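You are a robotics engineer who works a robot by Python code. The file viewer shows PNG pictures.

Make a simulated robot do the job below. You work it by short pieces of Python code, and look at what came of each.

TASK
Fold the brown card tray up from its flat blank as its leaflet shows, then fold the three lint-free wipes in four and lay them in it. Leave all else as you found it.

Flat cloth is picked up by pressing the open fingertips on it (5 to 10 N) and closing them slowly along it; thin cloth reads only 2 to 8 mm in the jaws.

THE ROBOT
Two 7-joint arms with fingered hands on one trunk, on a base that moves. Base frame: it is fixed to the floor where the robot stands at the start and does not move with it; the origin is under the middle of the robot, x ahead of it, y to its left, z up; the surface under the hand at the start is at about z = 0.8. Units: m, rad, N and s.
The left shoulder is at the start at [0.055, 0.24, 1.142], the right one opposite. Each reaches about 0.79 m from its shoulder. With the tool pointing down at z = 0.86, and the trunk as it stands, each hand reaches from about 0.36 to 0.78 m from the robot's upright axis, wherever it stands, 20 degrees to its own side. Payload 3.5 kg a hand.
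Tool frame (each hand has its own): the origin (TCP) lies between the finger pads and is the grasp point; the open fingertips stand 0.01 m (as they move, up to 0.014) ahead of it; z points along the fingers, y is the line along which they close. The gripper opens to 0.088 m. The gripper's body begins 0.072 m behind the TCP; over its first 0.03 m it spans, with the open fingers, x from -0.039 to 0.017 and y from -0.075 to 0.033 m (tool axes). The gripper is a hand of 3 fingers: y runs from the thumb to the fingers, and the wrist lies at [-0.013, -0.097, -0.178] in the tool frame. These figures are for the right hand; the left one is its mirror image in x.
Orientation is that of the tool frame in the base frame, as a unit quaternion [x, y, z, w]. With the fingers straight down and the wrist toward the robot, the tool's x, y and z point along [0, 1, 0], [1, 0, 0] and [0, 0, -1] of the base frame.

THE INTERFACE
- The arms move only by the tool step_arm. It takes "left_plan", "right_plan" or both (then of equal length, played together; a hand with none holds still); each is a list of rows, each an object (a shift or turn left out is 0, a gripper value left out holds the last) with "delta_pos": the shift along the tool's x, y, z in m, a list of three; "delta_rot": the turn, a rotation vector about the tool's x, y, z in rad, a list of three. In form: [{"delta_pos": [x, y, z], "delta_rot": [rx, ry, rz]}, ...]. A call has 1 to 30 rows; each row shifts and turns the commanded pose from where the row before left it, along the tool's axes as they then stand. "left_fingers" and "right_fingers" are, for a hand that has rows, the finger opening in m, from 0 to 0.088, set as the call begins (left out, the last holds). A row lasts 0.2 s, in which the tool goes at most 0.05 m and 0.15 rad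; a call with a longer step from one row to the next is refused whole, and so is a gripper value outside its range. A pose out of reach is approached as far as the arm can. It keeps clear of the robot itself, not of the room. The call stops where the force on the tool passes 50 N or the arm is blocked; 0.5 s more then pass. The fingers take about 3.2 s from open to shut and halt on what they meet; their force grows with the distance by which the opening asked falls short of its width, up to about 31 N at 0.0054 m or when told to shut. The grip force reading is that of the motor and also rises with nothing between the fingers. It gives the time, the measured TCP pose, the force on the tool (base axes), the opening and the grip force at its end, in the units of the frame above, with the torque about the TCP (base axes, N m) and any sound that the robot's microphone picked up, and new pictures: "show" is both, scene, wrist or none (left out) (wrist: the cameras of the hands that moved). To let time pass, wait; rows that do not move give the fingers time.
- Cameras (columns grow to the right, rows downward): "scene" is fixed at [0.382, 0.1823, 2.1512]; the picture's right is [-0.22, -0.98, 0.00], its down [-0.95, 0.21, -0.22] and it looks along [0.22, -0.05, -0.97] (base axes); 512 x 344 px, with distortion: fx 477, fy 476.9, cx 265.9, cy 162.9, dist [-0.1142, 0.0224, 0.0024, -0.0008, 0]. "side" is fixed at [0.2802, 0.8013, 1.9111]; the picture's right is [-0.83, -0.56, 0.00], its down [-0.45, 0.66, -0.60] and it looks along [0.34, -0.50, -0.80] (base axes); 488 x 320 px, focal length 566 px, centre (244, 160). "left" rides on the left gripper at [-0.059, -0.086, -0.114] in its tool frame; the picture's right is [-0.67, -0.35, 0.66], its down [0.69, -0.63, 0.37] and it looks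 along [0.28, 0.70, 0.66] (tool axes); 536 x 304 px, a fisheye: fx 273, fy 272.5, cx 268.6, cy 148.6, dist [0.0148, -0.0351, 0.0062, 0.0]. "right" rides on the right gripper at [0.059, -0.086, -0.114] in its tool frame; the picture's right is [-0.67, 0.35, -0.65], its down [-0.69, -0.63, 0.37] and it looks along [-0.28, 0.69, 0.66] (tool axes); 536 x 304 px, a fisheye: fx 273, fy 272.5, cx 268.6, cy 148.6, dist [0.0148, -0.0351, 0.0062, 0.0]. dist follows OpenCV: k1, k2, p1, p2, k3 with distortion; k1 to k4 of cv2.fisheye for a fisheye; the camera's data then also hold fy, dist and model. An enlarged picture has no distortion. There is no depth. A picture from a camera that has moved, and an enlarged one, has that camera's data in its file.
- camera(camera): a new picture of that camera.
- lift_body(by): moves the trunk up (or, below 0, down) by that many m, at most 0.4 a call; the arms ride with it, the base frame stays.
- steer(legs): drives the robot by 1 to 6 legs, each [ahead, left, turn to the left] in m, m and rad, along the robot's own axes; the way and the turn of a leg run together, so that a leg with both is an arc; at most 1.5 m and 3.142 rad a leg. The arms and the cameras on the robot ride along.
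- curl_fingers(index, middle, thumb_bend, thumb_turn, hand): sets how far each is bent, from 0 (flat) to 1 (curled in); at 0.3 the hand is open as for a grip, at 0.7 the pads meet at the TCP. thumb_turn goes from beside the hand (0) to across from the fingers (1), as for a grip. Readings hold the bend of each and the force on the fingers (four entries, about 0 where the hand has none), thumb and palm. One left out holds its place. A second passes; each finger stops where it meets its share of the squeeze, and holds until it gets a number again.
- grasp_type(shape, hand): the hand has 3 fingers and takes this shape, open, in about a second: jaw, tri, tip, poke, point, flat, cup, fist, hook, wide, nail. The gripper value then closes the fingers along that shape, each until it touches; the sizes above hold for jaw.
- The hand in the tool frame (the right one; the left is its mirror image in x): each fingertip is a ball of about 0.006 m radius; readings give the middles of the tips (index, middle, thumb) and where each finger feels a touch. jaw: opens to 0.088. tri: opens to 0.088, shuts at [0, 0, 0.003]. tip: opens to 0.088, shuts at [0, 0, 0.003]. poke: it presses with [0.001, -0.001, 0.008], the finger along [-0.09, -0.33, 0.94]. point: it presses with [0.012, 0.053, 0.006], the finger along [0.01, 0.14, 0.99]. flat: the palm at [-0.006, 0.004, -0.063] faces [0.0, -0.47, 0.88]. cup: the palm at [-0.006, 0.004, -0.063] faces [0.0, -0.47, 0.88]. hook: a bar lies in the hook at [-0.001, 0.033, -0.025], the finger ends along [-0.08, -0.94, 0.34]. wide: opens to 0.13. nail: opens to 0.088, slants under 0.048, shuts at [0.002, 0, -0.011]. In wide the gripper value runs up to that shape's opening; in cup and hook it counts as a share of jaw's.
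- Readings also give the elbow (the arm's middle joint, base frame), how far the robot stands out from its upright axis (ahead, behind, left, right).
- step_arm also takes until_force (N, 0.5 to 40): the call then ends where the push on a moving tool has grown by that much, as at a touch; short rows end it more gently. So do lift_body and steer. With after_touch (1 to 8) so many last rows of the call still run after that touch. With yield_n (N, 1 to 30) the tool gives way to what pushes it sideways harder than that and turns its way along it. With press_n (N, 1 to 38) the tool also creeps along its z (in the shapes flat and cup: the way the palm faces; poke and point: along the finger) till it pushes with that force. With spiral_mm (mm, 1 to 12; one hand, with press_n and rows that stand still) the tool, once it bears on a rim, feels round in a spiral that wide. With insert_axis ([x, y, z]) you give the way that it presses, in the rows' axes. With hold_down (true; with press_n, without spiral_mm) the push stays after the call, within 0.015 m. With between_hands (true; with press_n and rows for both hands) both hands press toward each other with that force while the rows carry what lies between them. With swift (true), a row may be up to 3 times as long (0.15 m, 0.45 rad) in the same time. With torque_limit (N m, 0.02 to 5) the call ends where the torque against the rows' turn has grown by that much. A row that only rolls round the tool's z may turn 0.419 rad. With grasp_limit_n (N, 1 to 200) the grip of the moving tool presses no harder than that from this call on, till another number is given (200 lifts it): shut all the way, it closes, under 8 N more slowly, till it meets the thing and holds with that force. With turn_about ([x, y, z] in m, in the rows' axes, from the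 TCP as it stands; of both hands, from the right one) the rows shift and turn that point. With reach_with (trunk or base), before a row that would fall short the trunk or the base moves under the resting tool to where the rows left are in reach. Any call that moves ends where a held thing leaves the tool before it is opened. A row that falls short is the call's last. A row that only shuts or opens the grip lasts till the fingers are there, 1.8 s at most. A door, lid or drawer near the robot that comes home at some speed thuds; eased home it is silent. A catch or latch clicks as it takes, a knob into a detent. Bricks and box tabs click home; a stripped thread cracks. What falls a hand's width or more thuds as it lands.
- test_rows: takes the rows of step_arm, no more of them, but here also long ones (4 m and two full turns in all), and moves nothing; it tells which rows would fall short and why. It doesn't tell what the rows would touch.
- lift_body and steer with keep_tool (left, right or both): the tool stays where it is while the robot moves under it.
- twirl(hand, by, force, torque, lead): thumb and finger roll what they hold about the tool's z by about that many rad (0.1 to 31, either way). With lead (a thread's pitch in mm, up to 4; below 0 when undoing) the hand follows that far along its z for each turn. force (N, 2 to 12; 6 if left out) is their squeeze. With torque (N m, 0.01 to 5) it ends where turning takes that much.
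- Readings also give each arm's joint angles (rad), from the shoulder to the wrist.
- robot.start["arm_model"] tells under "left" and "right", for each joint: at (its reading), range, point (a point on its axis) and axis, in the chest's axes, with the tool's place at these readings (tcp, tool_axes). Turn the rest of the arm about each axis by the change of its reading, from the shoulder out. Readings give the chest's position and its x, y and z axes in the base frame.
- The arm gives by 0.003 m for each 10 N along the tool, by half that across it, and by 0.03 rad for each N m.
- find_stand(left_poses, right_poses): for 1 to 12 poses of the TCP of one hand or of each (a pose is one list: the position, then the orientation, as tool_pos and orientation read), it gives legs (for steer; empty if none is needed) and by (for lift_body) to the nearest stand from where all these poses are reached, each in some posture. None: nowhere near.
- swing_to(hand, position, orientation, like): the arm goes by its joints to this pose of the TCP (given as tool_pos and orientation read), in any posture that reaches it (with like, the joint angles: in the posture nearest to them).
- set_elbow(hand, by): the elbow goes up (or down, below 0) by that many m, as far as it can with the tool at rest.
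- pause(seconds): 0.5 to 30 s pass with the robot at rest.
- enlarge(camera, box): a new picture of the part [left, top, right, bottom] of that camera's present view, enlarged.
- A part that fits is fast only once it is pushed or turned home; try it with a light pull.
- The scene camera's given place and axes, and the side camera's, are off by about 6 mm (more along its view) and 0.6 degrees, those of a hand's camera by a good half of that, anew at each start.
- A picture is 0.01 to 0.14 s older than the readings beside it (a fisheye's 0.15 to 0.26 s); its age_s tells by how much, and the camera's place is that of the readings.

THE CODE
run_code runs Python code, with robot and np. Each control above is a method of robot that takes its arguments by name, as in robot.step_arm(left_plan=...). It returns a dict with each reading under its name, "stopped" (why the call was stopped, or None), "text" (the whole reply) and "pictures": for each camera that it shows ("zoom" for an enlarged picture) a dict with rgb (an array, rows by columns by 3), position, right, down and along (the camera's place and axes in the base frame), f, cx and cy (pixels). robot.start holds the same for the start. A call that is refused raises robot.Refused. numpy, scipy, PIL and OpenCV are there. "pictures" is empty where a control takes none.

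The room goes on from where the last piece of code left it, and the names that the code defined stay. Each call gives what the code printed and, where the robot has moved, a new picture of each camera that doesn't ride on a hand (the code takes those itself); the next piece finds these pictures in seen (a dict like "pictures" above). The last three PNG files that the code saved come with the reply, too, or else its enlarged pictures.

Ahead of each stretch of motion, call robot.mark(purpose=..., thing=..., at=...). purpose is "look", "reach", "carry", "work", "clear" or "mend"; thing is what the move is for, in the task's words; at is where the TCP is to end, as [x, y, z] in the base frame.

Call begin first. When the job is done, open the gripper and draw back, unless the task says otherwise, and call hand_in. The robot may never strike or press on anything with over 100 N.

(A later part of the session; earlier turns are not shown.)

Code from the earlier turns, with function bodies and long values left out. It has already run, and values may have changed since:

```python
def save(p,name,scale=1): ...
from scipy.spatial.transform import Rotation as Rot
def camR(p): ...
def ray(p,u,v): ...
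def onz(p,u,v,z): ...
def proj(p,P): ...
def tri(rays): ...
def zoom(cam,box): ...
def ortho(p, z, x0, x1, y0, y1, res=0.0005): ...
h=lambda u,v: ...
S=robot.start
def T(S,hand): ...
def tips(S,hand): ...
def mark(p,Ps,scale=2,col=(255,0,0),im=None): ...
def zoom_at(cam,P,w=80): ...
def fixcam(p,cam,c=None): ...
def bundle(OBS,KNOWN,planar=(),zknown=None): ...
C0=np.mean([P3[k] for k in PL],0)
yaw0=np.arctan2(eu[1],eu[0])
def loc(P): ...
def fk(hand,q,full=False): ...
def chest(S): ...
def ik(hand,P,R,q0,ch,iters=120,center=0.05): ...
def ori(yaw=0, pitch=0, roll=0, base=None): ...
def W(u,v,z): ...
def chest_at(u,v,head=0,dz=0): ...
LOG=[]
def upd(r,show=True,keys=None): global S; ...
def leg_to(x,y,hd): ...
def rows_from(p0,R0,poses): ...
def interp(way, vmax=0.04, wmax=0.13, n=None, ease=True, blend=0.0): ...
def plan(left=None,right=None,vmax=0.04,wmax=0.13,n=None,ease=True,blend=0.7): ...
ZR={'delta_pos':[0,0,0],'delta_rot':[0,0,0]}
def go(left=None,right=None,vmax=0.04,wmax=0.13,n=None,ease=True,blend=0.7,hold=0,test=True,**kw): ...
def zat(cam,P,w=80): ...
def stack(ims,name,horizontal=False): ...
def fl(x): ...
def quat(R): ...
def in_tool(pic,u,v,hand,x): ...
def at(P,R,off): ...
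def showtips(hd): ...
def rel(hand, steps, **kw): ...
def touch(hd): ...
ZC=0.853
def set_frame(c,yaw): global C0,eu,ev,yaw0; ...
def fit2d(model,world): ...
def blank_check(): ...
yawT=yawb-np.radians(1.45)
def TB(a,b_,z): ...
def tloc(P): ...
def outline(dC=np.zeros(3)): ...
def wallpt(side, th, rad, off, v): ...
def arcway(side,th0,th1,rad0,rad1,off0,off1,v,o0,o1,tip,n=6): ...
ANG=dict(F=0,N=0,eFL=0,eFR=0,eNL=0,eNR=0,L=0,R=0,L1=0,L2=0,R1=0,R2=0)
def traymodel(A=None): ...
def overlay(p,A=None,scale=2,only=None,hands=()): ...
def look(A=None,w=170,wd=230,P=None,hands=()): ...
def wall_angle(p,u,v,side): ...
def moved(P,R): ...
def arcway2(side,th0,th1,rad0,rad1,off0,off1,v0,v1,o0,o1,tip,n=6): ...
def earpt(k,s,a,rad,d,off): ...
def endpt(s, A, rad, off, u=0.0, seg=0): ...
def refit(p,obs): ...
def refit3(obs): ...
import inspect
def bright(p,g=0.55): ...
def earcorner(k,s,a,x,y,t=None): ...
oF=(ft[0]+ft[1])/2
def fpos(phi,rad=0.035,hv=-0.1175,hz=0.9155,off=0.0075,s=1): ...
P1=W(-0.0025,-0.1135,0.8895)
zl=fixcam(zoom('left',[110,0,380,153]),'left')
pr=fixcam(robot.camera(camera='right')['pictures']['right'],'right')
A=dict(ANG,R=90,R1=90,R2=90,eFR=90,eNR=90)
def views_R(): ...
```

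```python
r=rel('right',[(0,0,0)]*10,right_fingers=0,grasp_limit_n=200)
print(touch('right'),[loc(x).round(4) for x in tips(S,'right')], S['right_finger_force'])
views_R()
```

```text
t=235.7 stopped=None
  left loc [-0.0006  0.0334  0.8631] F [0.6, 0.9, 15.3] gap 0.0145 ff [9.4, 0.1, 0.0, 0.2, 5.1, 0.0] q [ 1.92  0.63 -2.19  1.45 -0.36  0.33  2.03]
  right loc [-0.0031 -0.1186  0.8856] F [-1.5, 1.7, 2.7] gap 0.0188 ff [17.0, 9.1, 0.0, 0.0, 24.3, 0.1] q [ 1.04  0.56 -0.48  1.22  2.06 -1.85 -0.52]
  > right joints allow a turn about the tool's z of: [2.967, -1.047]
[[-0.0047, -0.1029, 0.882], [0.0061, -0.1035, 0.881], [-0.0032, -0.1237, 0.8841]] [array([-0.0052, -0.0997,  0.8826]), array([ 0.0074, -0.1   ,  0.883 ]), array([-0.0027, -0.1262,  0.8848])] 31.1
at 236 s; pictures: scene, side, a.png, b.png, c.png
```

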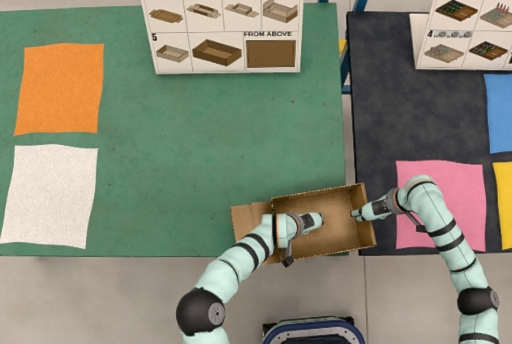

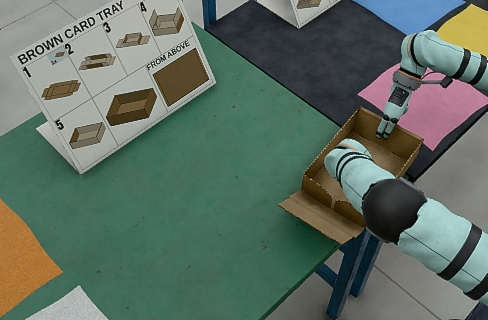

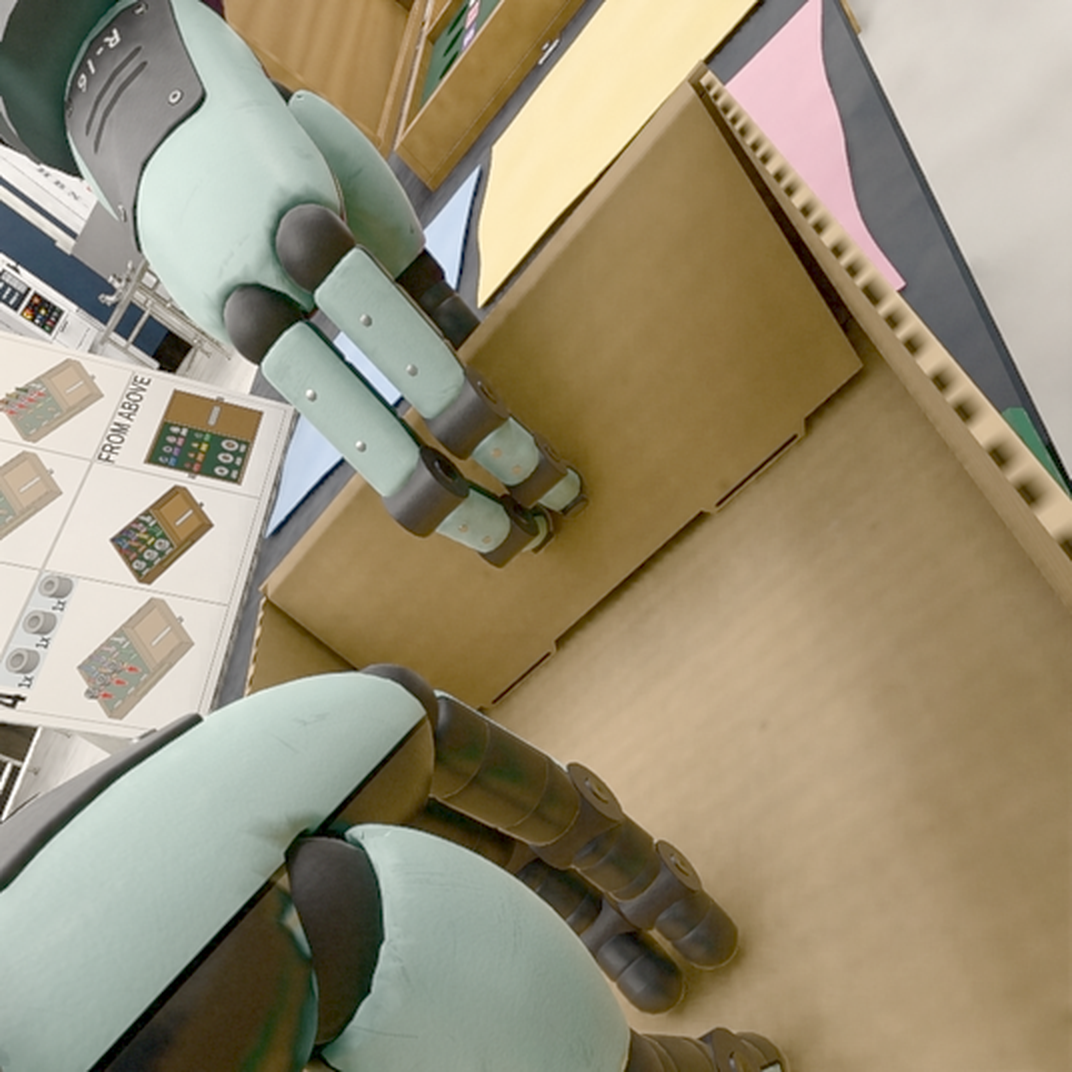

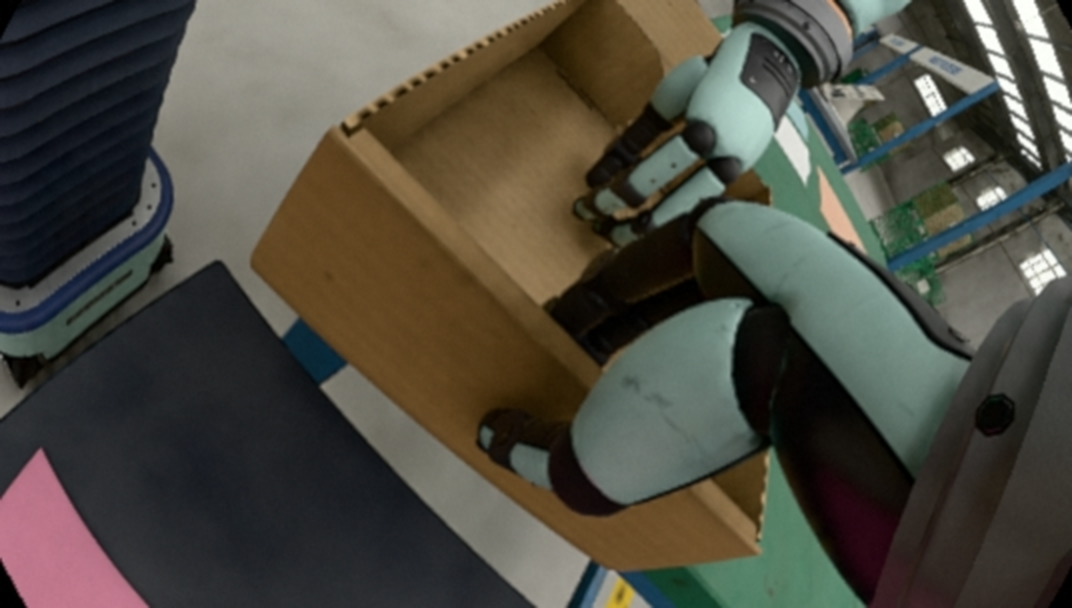

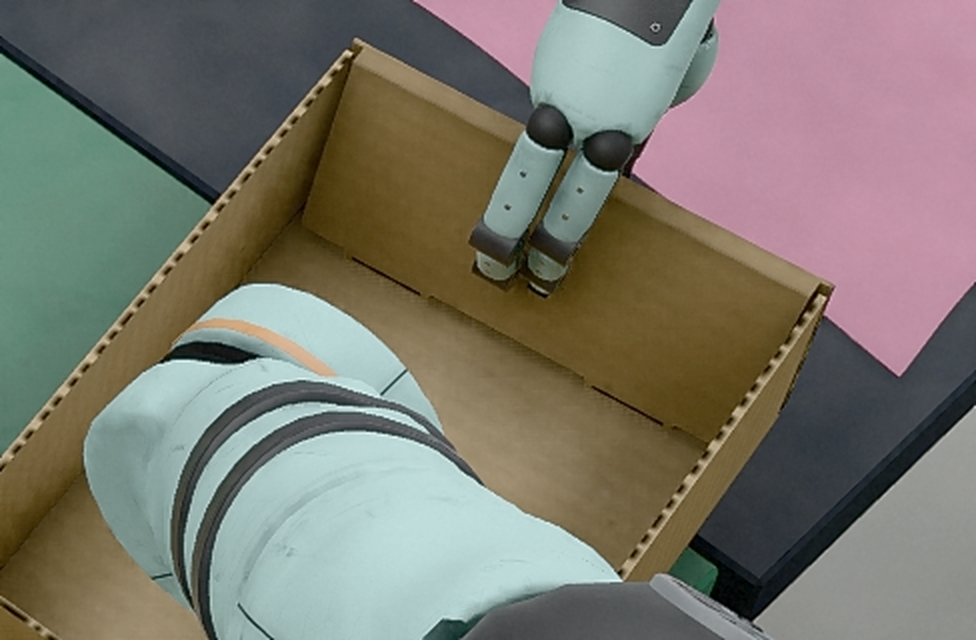

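```python
A=dict(ANG,R=90,R1=85,R2=76,eFR=90,eNR=90)
z1=fixcam(zoom('left',[275,70,345,140]),'left'); z2=fixcam(zoom('left',[265,0,325,60]),'left'); z3=fixcam(zoom('right',[150,50,210,110]),'right')
overlay(bright(z1),A).save('a.png'); overlay(bright(z2),A).save('b.png'); overlay(bright(z3),A).save('c.png')
```

```text
at 236 s; pictures: a.png, b.png, c.png
```

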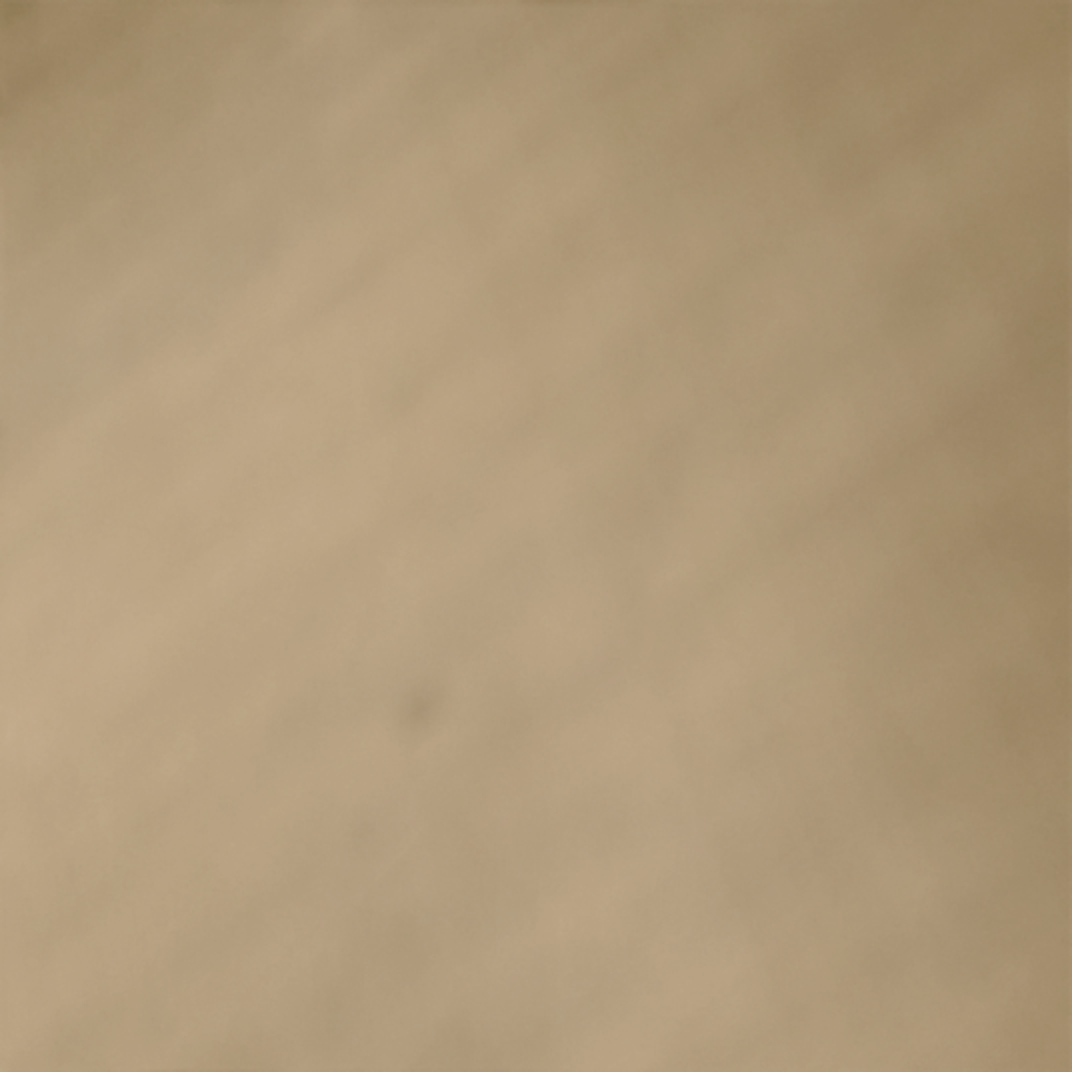

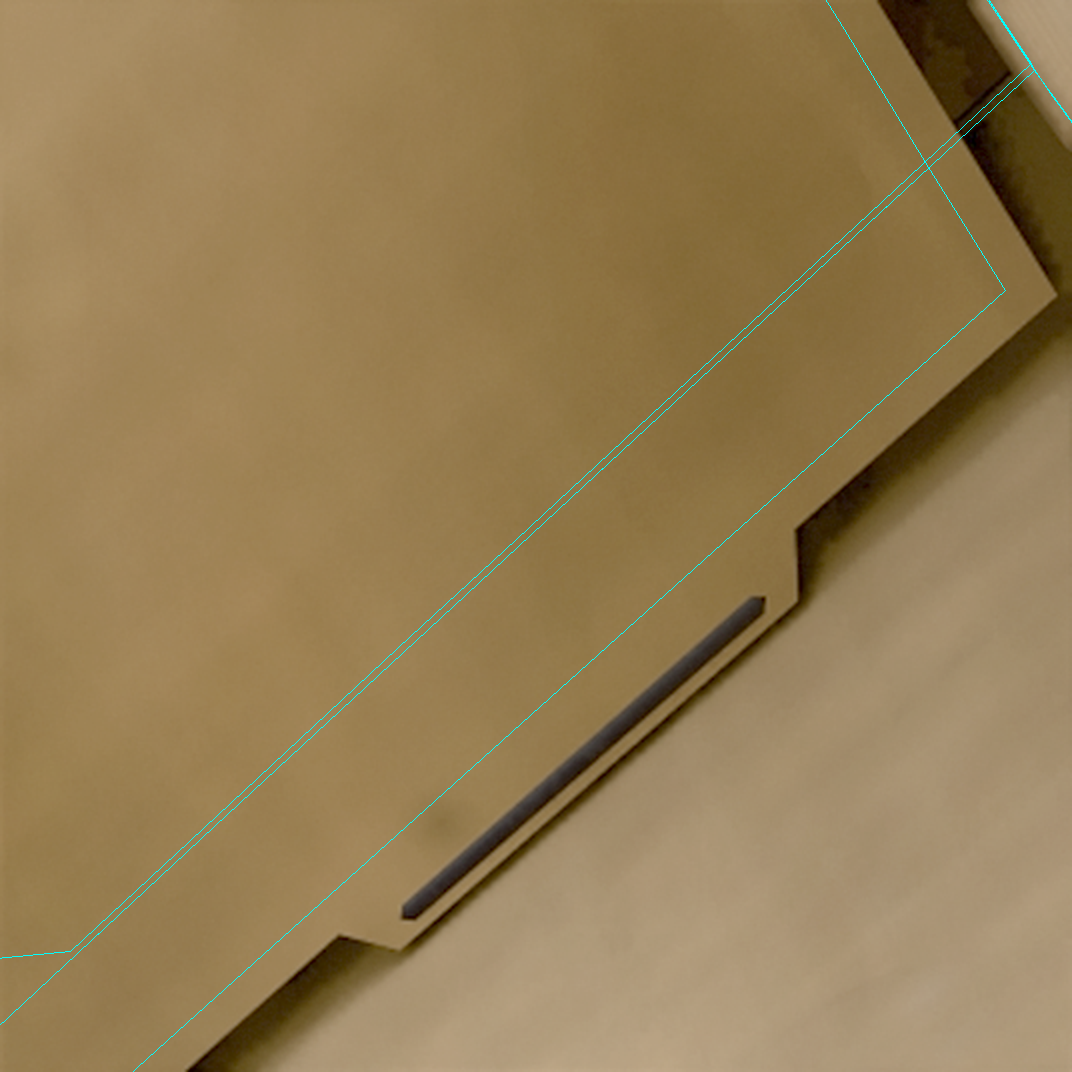

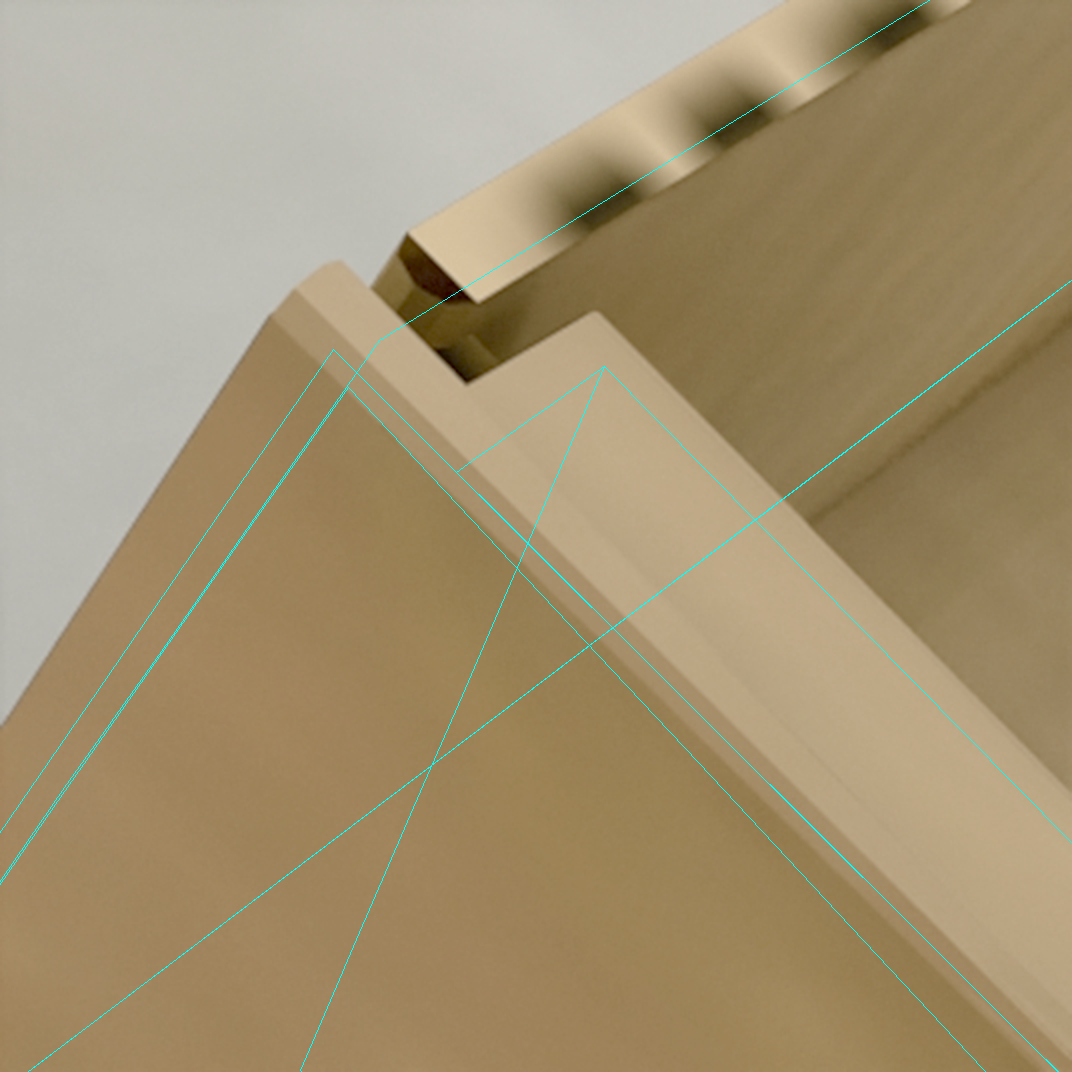

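```python
P1=W(-0.0025,-0.117,0.8665)
robot.mark(purpose='work',thing='right inner wall of the card tray',at=fl(P1))
p,R=T(S,'right')
go(right=[(W(-0.0025,-0.117,0.882),ori(90,2)),(P1,ori(90,2))],n=7,right_fingers=0.040,until_force=15)
print(touch('right'),[loc(x).round(4) for x in tips(S,'right')], S['right_finger_force'])
if S['stopped'] is None:
    r=rel('right',[(0,0,0)]*12,right_fingers=0)
    print(touch('right'),[loc(x).round(4) for x in tips(S,'right')], S['right_finger_force'])
views_R()
```

```text
t=237.7 stopped=None
  left loc [-0.0002  0.0334  0.8632] F [-0.3, 0.8, 16.0] gap 0.0139 ff [5.8, 0.0, 0.0, 0.1, 9.4, 0.1] q [ 1.92  0.63 -2.19  1.45 -0.36  0.33  2.03]
  right loc [-0.0021 -0.1179  0.8662] F [-0.3, 1.5, 0.2] gap 0.0454 ff [1.1, 0.8, 0.0, 0.0, 0.1, 0.0] q [ 1.01  0.54 -0.48  1.19  2.02 -1.81 -0.56]
  > right joints allow a turn about the tool's z of: [3.142, -0.873]
[[-0.0076, -0.0918, 0.8621], [0.0063, -0.0919, 0.8622], None] [array([-0.0079, -0.0879,  0.8641]), array([ 0.0075, -0.0878,  0.8645]), array([-0.0017, -0.1441,  0.8642])] 0.0
t=242.9 stopped=None
  left loc [-0.0005  0.0321  0.8628] F [-2.3, 0.4, 14.8] gap 0.0139 ff [6.2, 0.0, 0.0, 0.1, 8.4, 0.1] q [ 1.92  0.64 -2.19  1.45 -0.36  0.33  2.03]
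  right loc [-0.0015 -0.1202  0.8649] F [2.1, -3.3, -1.3] gap 0.0148 ff [14.6, 6.6, 0.1, 0.2, 24.2, 0.1] q [ 1.01  0.54 -0.48  1.19  2.01 -1.81 -0.56]
  > right joints allow a turn about the tool's z of: [3.142, -0.873]
[[-0.0086, -0.109, 0.8637], [0.0078, -0.1074, 0.8643], [-0.0027, -0.1166, 0.8652]] [array([-0.0078, -0.1051,  0.8633]), array([ 0.0079, -0.1043,  0.8639]), array([-0.0024, -0.1202,  0.8659])] 30.5
at 243 s; pictures: scene, side, a.png, b.png, c.png
```

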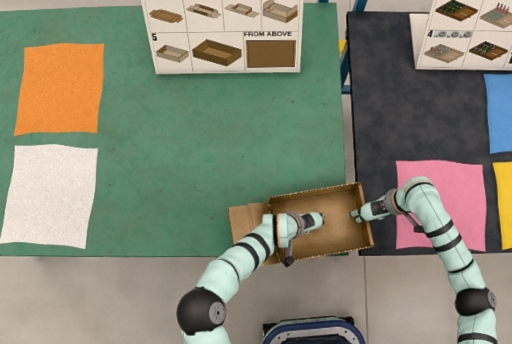

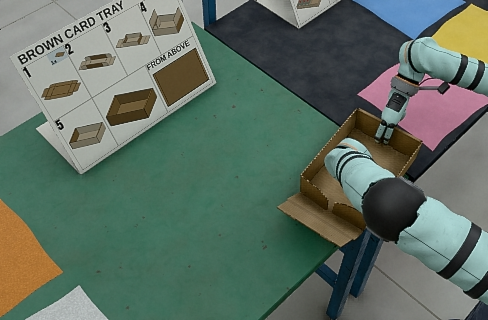

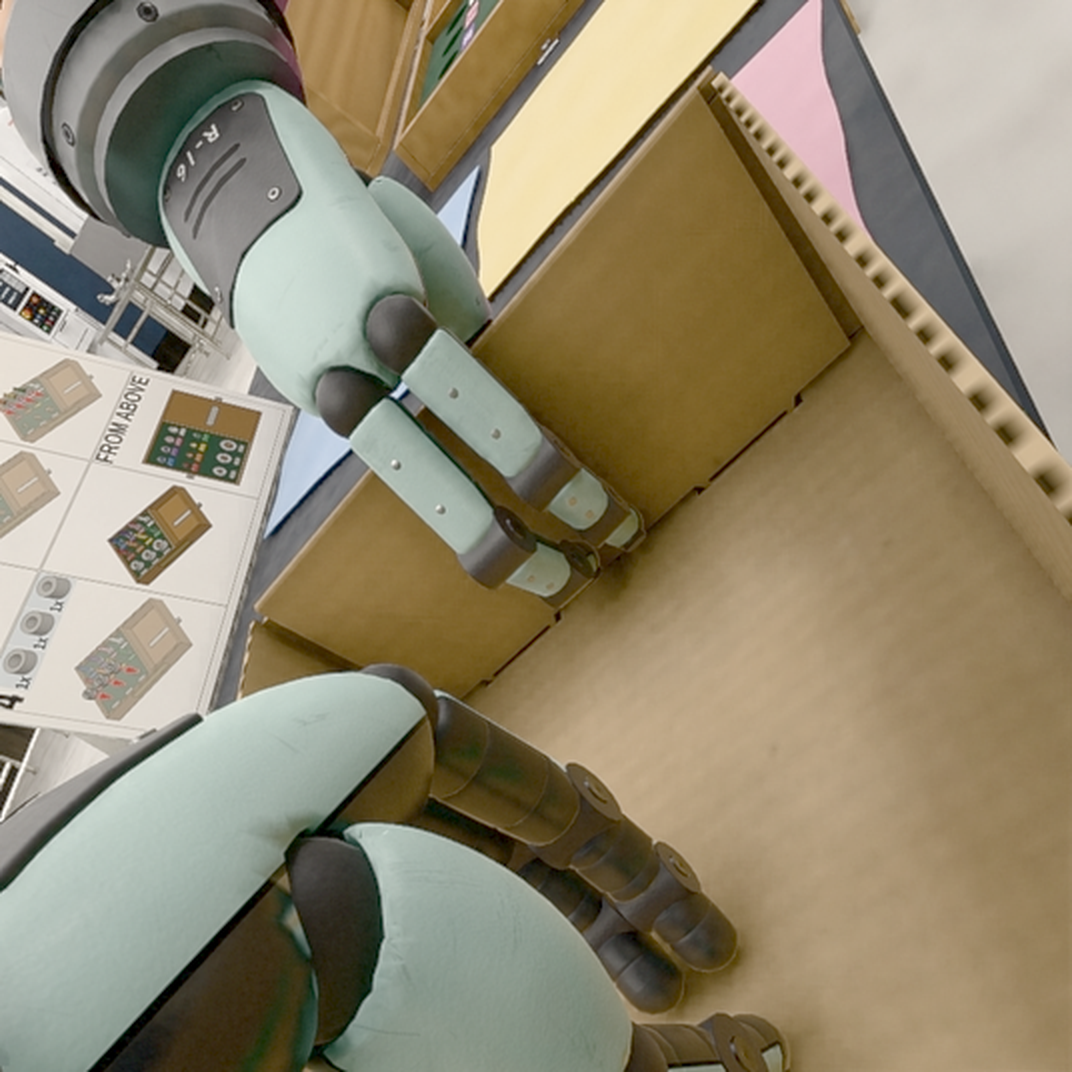

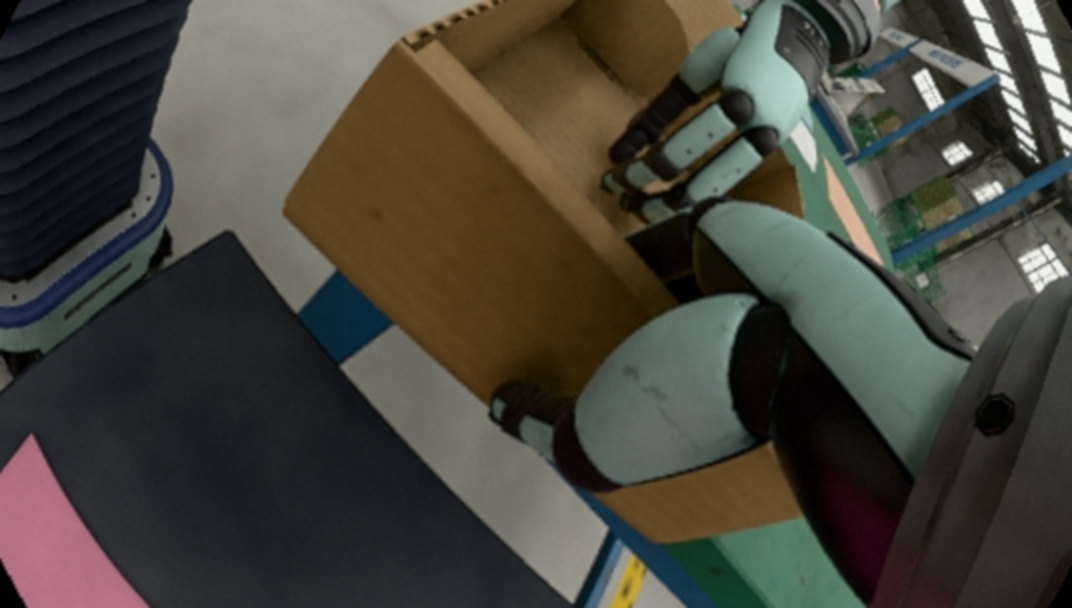

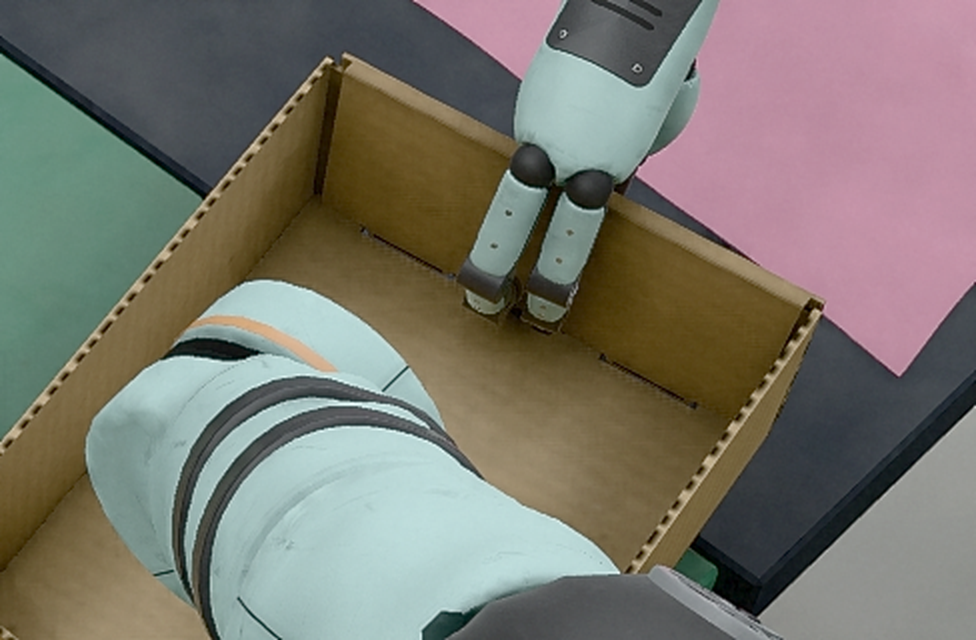

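```python
print(LOG[-1][-600:])
z2=fixcam(zoom('left',[265,0,325,60]),'left'); z3=zat('side',W(-0.043,-0.11,0.86),45); zs=zat('scene',W(0,0,0.88),170)
save(bright(z2),'a.png',2); save(bright(z3),'b.png',2); overlay(zs,dict(ANG,R=90,R1=90,R2=90,eFR=90,eNR=90)).save('c.png')
```

```text
3, 0.015, 0.0021], [-0.0094, 0.0159, 0.0015], [0.0009, 0.0, -0.001]]
right_touch: [[0.0071, 0.0111, 0.0016], [-0.0093, 0.0128, 0.001], [0.0012, 0.0036, -0.0002]]
right_joint angles: [1.011, 0.539, -0.482, 1.189, 2.014, -1.813, -0.562]
right_elbow: [0.202, -0.274, 1.001]
right joints allow a turn about the tool's z of: [3.142, -0.873]
trunk travel left (down, up): [-0.224, 0.23]
robot x, y, heading: [-0.0659, 0.1004, -0.139]
stands out: [0.64, 0.25, 0.35, 0.41]
chest position: [-0.0502, 0.0953, 1.1471]
chest axes: [[0.9806, -0.1335, -0.1433], [0.1351, 0.9908, 0.0011], [0.1418, -0.0205, 0.9897]]
at 243 s; pictures: a.png, b.png, c.png
```

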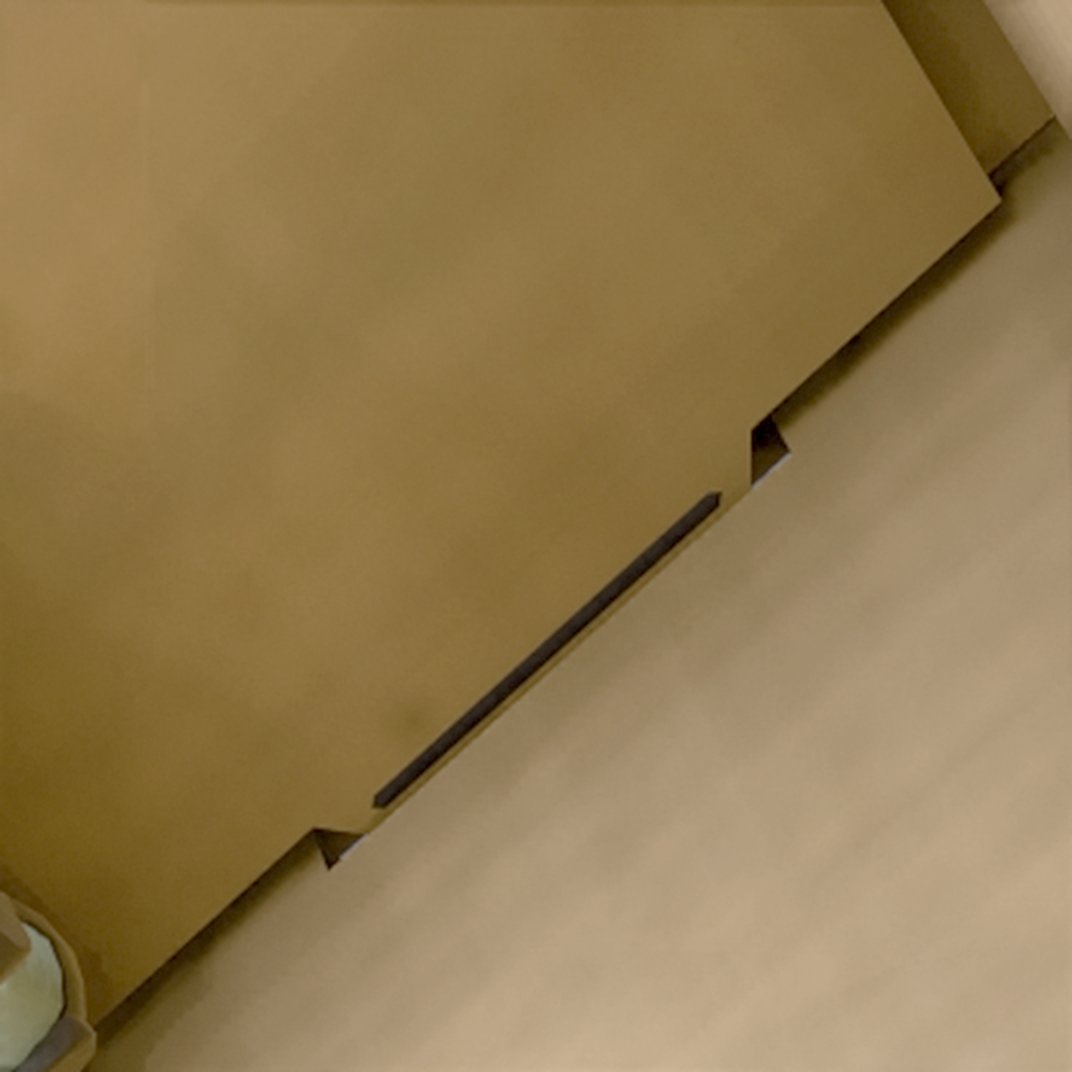

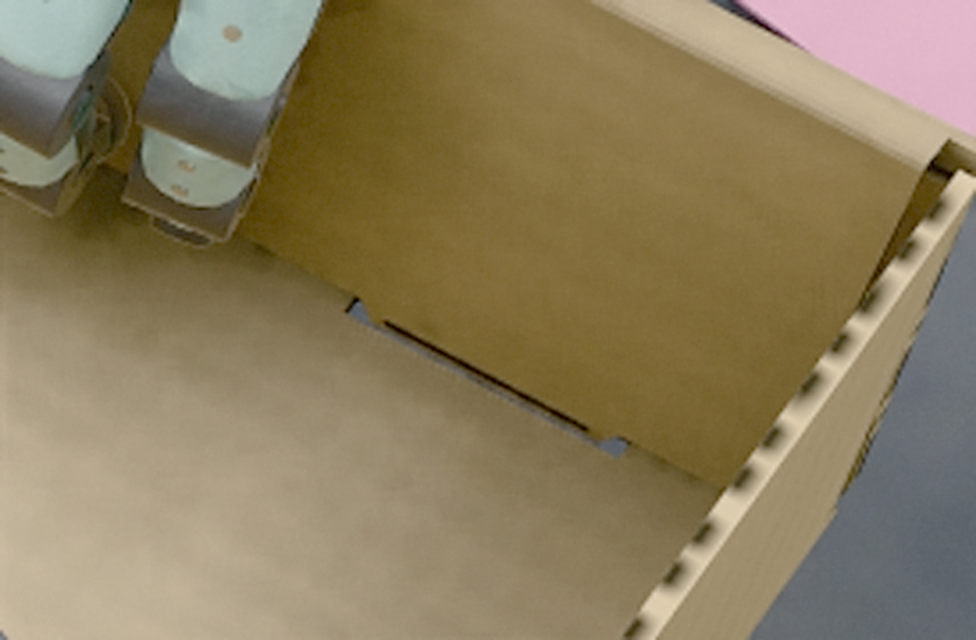

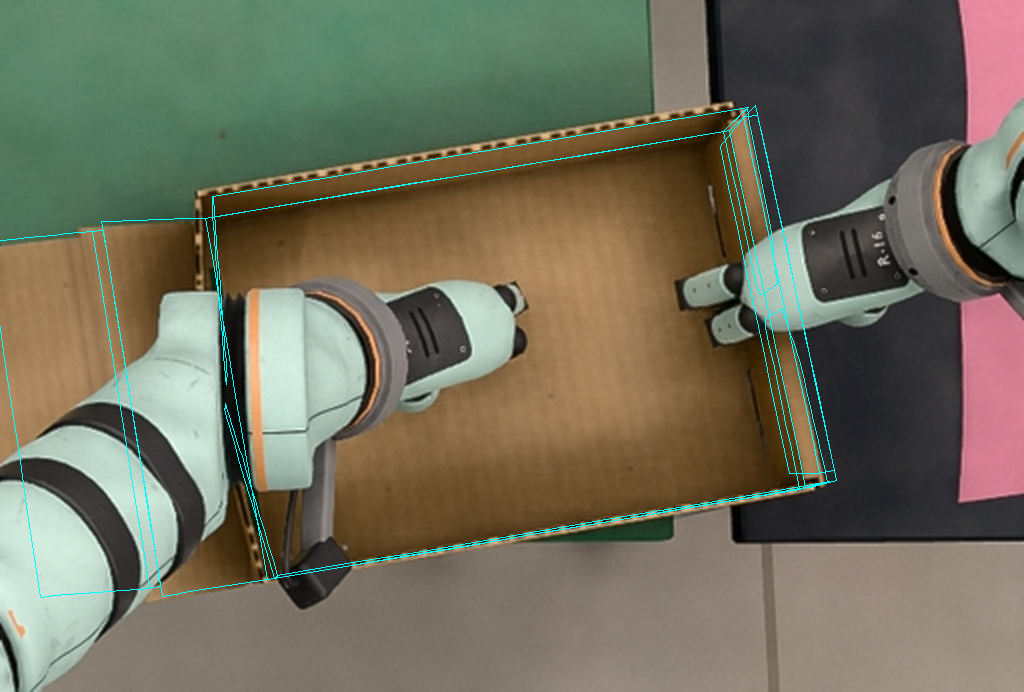

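```python
refit3([(zs,(.083,.1205,.062),(197,193)),(zs,(.083,-.1205,.062),(733,105)),(zs,(-.083,.1205,.062),(263,578)),(zs,(-.083,-.1205,.062),(822,485))])
print(C0,np.degrees(yaw0),tloc(C0),np.degrees(yawT))
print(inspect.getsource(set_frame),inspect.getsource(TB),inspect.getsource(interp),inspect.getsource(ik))
pr_,Rr_=T(S,'right'); print(loc(pr_))
Cn=TB(0.108,0.205,ZC); yn=yawT+np.radians(2)
def moved(P,R,Cn,yn):
    Q=Rot.from_euler('z',yn-yaw0).as_matrix(); return Cn+Q@(P-C0),Q@R
print(moved(pr_,Rr_,Cn,yn)[0], S['robot x, y, heading'])
c_old=C0.copy(); y_old=yaw0
set_frame(Cn,yn)
oFl=oF*np.array([-1,1,1])
for nm,(P,R) in dict(start=at(W(0,0.225,0.92),ori(-90,30),oFl),up=at(W(0,0.13,0.96),ori(-90,20),oFl),lev=at(W(0,0.085,0.925),ori(-90,10),oFl),low=(W(0,0.118,0.8665),ori(-90,2))).items():
    for q0 in (S['left_joint angles'],[1,.6,-.6,1.3,1.8,-1.5,-.3]):
        print(nm,ik('left',P,R,np.array(q0),chest(S)))
print(ik('right',W(0,-0.035,0.863),ori(80),np.array(S['right_joint angles']),chest(S)))
set_frame(c_old,y_old)
```

```text
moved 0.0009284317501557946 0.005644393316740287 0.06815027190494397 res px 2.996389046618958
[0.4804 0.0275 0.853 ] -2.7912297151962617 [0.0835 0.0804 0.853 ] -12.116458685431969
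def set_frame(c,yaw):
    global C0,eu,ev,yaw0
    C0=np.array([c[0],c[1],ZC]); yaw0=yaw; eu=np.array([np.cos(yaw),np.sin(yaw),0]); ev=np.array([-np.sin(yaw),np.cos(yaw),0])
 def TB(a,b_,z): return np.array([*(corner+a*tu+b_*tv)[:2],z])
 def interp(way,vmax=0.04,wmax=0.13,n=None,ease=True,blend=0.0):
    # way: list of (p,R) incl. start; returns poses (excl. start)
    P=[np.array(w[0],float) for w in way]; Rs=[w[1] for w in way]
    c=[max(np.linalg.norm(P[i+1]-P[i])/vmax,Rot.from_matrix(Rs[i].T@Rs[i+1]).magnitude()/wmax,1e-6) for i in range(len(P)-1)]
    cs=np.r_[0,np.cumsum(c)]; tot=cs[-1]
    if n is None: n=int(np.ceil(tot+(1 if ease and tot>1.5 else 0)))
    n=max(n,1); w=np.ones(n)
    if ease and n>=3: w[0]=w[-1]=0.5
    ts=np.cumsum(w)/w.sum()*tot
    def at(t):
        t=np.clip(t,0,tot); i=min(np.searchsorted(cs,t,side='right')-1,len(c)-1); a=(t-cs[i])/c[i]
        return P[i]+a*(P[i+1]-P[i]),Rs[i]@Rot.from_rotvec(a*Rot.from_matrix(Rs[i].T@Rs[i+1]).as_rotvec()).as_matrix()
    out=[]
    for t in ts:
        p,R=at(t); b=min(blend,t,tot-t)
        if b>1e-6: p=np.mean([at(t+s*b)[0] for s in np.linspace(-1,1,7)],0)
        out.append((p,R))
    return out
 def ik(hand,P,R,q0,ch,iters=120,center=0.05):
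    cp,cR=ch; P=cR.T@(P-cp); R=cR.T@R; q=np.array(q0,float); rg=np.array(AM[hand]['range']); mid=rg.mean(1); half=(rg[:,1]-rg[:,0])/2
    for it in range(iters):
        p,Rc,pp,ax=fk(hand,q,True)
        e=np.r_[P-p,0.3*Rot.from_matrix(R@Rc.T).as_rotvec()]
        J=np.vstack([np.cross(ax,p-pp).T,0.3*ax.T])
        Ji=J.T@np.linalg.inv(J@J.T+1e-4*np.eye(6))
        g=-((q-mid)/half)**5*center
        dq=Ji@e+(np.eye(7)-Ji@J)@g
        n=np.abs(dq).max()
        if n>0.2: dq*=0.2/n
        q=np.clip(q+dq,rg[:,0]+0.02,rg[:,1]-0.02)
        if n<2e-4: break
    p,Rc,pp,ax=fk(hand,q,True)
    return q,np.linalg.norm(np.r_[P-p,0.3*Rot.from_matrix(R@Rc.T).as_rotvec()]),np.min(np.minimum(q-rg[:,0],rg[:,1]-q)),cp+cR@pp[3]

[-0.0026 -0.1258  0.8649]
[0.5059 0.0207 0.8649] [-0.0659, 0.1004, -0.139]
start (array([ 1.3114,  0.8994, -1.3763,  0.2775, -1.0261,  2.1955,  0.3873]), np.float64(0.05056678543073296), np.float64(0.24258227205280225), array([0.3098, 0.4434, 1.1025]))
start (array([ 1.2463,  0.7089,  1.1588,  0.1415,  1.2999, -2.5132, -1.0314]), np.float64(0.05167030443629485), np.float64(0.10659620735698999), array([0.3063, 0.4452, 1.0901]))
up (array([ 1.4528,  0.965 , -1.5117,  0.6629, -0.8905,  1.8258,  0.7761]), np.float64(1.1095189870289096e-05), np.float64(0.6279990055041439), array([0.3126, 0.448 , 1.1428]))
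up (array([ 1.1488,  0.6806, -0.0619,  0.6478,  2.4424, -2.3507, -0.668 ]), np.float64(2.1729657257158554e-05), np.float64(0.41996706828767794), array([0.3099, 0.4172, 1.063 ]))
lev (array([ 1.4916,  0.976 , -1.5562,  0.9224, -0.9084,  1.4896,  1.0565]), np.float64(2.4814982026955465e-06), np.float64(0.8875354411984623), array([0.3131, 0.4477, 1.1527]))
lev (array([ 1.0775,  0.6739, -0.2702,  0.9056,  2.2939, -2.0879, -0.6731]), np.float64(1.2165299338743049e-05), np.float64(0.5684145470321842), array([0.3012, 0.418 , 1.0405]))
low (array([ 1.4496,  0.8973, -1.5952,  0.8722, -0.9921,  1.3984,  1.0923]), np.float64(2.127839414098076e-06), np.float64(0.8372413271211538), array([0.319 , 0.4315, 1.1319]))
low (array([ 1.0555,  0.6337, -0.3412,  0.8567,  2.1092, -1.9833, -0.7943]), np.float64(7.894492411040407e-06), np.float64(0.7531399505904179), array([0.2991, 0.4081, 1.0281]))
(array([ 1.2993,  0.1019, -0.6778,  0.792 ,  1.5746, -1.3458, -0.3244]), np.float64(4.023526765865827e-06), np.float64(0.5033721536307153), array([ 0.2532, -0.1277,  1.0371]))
at 243 s; pictures: none, as the robot has not moved
```

```python
for (a_,b_,dy) in [(0.098,0.14,0),(0.098,0.14,3)]:
    Cn=TB(a_,b_,ZC); yn=yawT+np.radians(dy)
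    set_frame(Cn,yn)
    for yw,pt in [(-85,30),(-75,30),(-75,22),(-65,25)]:
        P,R=at(W(0,0.222,0.925),ori(yw,pt),oFl)
        q,e,m,el=ik('left',P,R,np.array(S['left_joint angles']),chest(S)); print(dy,yw,pt,q.round(2),round(e,4),round(m,2))
    set_frame(c_old,y_old)
print(chest(S))
```

```text
0 -85 30 [ 1.32  0.78 -1.47  0.21 -0.94  2.18  0.43] 0.0021 0.17
0 -75 30 [ 1.24  1.09 -1.4   0.82 -0.61  1.56  0.84] 0.0 0.78
0 -75 22 [ 1.31  1.13 -1.46  0.92 -0.68  1.45  0.97] 0.0 0.88
0 -65 25 [ 1.24  1.25 -1.42  1.15 -0.5   1.14  1.12] 0.0 1.11
3 -85 30 [ 1.27  1.01 -1.43  0.67 -0.73  1.8   0.69] 0.0 0.63
3 -75 30 [ 1.2   1.19 -1.38  1.01 -0.53  1.39  0.92] 0.0 0.97
3 -75 22 [ 1.29  1.22 -1.45  1.08 -0.62  1.3   1.05] 0.0 1.05
3 -65 25 [ 1.21  1.33 -1.41  1.28 -0.45  1.01  1.17] 0.0 1.16
(array([-0.0502,  0.0953,  1.1471]), array([[ 0.9806,  0.1351,  0.1418],
       [-0.1335,  0.9908, -0.0205],
       [-0.1433,  0.0011,  0.9897]]))
at 243 s; pictures: none, as the robot has not moved
```

```python
Cn=TB(0.100,0.142,ZC); yn=yawT+np.radians(3)
pl_,Rl_=T(S,'left'); pr_,Rr_=T(S,'right')
Pr,Rr=moved(pr_,Rr_,Cn,yn)
c_old=C0.copy(); y_old=yaw0
up=np.array([0,0,1.])
set_frame(Cn,yn)
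Pl,Rl=at(W(0,0.245,1.0),ori(-78,28),oFl)
mid=(W(0,0.10,1.005),ori(-78,14))
wl=[(pl_,Rl_),(pl_+0.09*up,Rl_),mid,(Pl,Rl)]
n=14
L=interp(wl,0.03,0.13,n,True,0.7)
Rw=[(pr_,Rr_)]*3+interp([(pr_,Rr_),(pr_+0.002*up,Rr_),(Pr+0.002*up,Rr),(Pr+0.0005*up,Rr)],0.01,0.05,n-3,True,0.3)
pl2=dict(left_plan=rows_from(pl_,Rl_,L),right_plan=rows_from(pr_,Rr_,Rw))
print(robot.test_rows(**pl2)['text'])
robot.mark(purpose='carry',thing='card tray, fully onto the bench',at=fl(Pr))
r=upd(robot.step_arm(**pl2,left_fingers=0.042))
ANG.update(R=90,R1=90,R2=90,eFR=90,eNR=90,F=89,N=90)
za,zb=look(ANG,w=190,wd=230,P=W(0,0.04,0.88),hands=('left','right'))
```

```text
every row is in reach
left fingertips at the last pose, as now bent (base frame): [[0.54, 0.34, 0.988], [0.554, 0.339, 0.988], [0.542, 0.361, 0.977]]
right fingertips at the last pose, as now bent (base frame): [[0.482, -0.023, 0.864], [0.498, -0.025, 0.865], [0.486, -0.039, 0.867]]
t=246.8 stopped=None
  left loc [-0.0075  0.2707  0.9842] F [1.1, 0.9, -1.0] gap 0.0424 ff [0.0, 0.0, 0.0, 0.0, 0.1, 0.1] q [ 1.54  1.25 -1.79  0.97 -0.41  1.57  0.84]
  right loc [-0.0026 -0.1249  0.8662] F [-0.3, -1.3, -2.2] gap 0.0152 ff [14.2, 8.5, 0.0, 0.1, 22.5, 0.1] q [ 1.05  0.44 -0.53  1.19  1.87 -1.68 -0.44]
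  > left joints allow a turn about the tool's z of: [0.524, -1.396]
  > right joints allow a turn about the tool's z of: [2.793, -0.698]
at 247 s; pictures: scene, side, a.png, b.png
```

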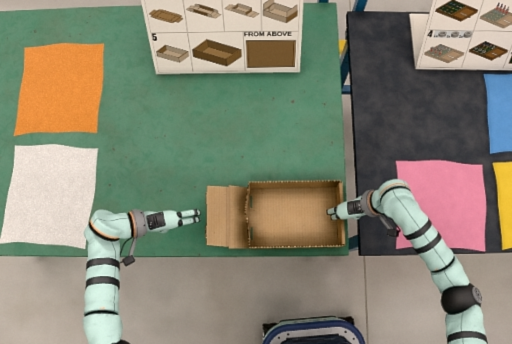

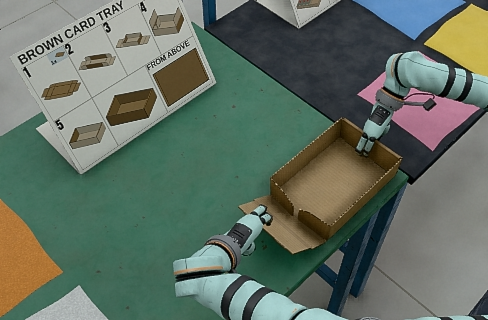

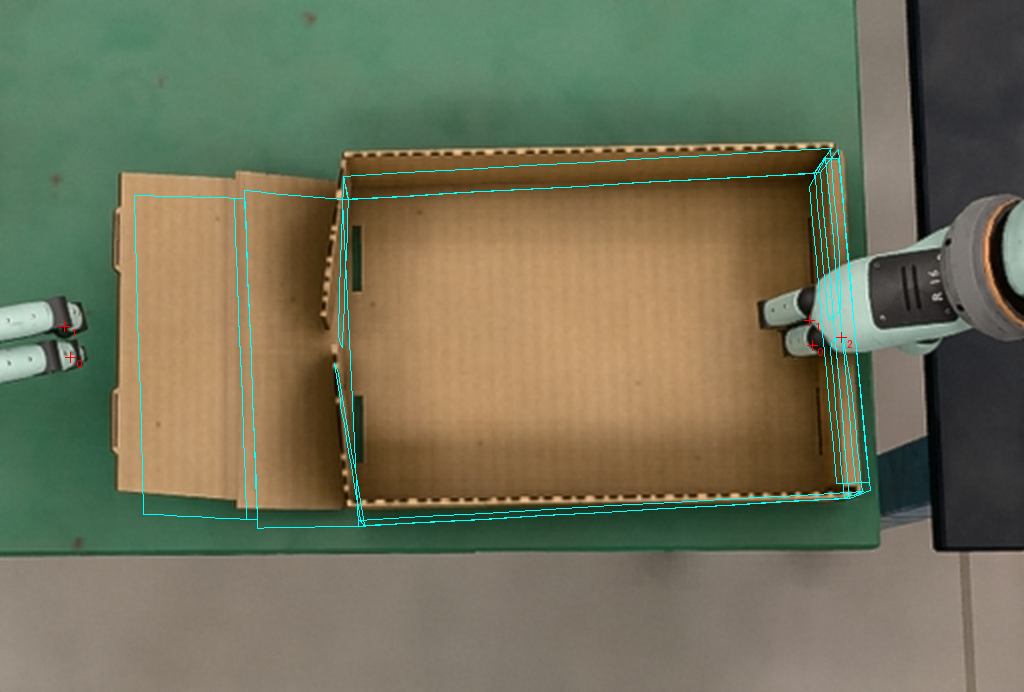

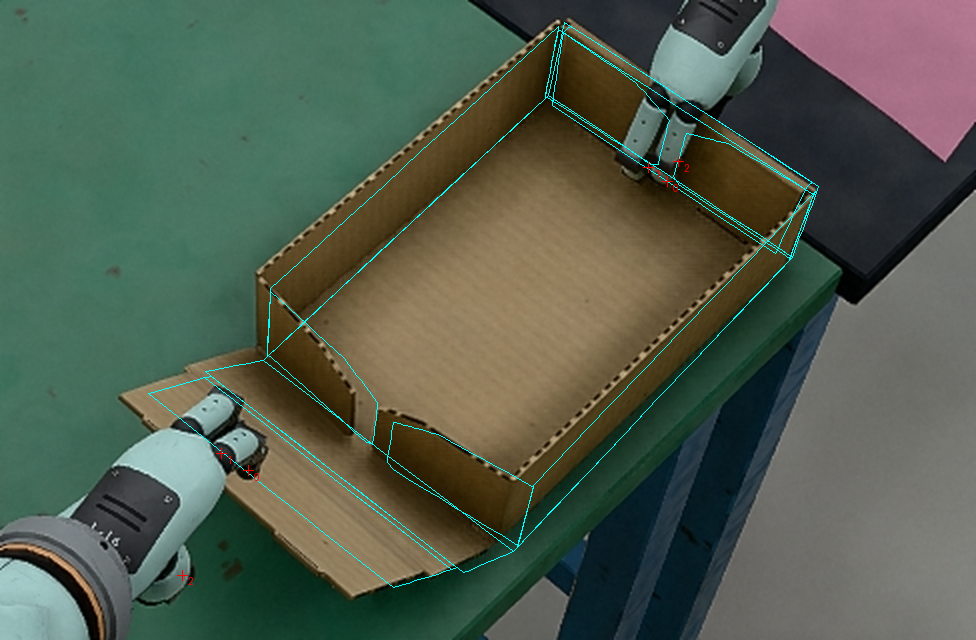

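```python
refit3([(za,(.083,.1205,.062),(344,155)),(za,(.083,-.1205,.062),(834,145)),(za,(-.083,.1205,.062),(347,503)),(za,(-.083,-.1205,.062),(857,495))])
print(tloc(C0),np.degrees(yaw0-yawT))
p,R=T(S,'right')
robot.mark(purpose='work',thing='right inner wall of the card tray: press tabs home',at=fl(p-0.003*up))
r=upd(robot.step_arm(right_plan=[ZR]*6,press_n=28))
print(touch('right'),[loc(x).round(4) for x in tips(S,'right')], S['right_finger_force'])
z3=zat('side',W(-0.043,-0.11,0.86),45); z4=zat('side',W(0.043,-0.11,0.86),45)
save(bright(z3),'a.png',2); save(bright(z4),'b.png',2)
```

```text
moved 0.005129490895016993 0.0017961434147734533 -2.113684464639623 res px 2.3157692764076216
[0.1051 0.1439 0.853 ] 0.8863155353603783
t=248.2 stopped=None
  left loc [-0.0242  0.2667  0.9851] F [1.5, 0.8, -0.1] gap 0.0424 ff [0.0, 0.1, 0.0, 0.0, 0.0, 0.1] q [ 1.53  1.24 -1.79  0.95 -0.41  1.58  0.83]
  right loc [-0.0039 -0.1273  0.8604] F [-1.9, -5.9, 26.7] gap 0.0169 ff [20.4, 6.8, 0.0, 0.0, 32.0, 0.0] q [ 1.04  0.43 -0.52  1.17  1.85 -1.65 -0.48]
  > right joints allow a turn about the tool's z of: [2.793, -0.698]
  > heard: click, click
[[-0.0073, -0.113, 0.8582], [0.0053, -0.1144, 0.8604], [-0.0045, -0.1237, 0.8615]] [array([-0.0073, -0.1119,  0.8604]), array([ 0.0058, -0.1107,  0.8592]), array([-0.0045, -0.1258,  0.8608])] 30.7
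at 248 s; pictures: scene, side, a.png, b.png
```

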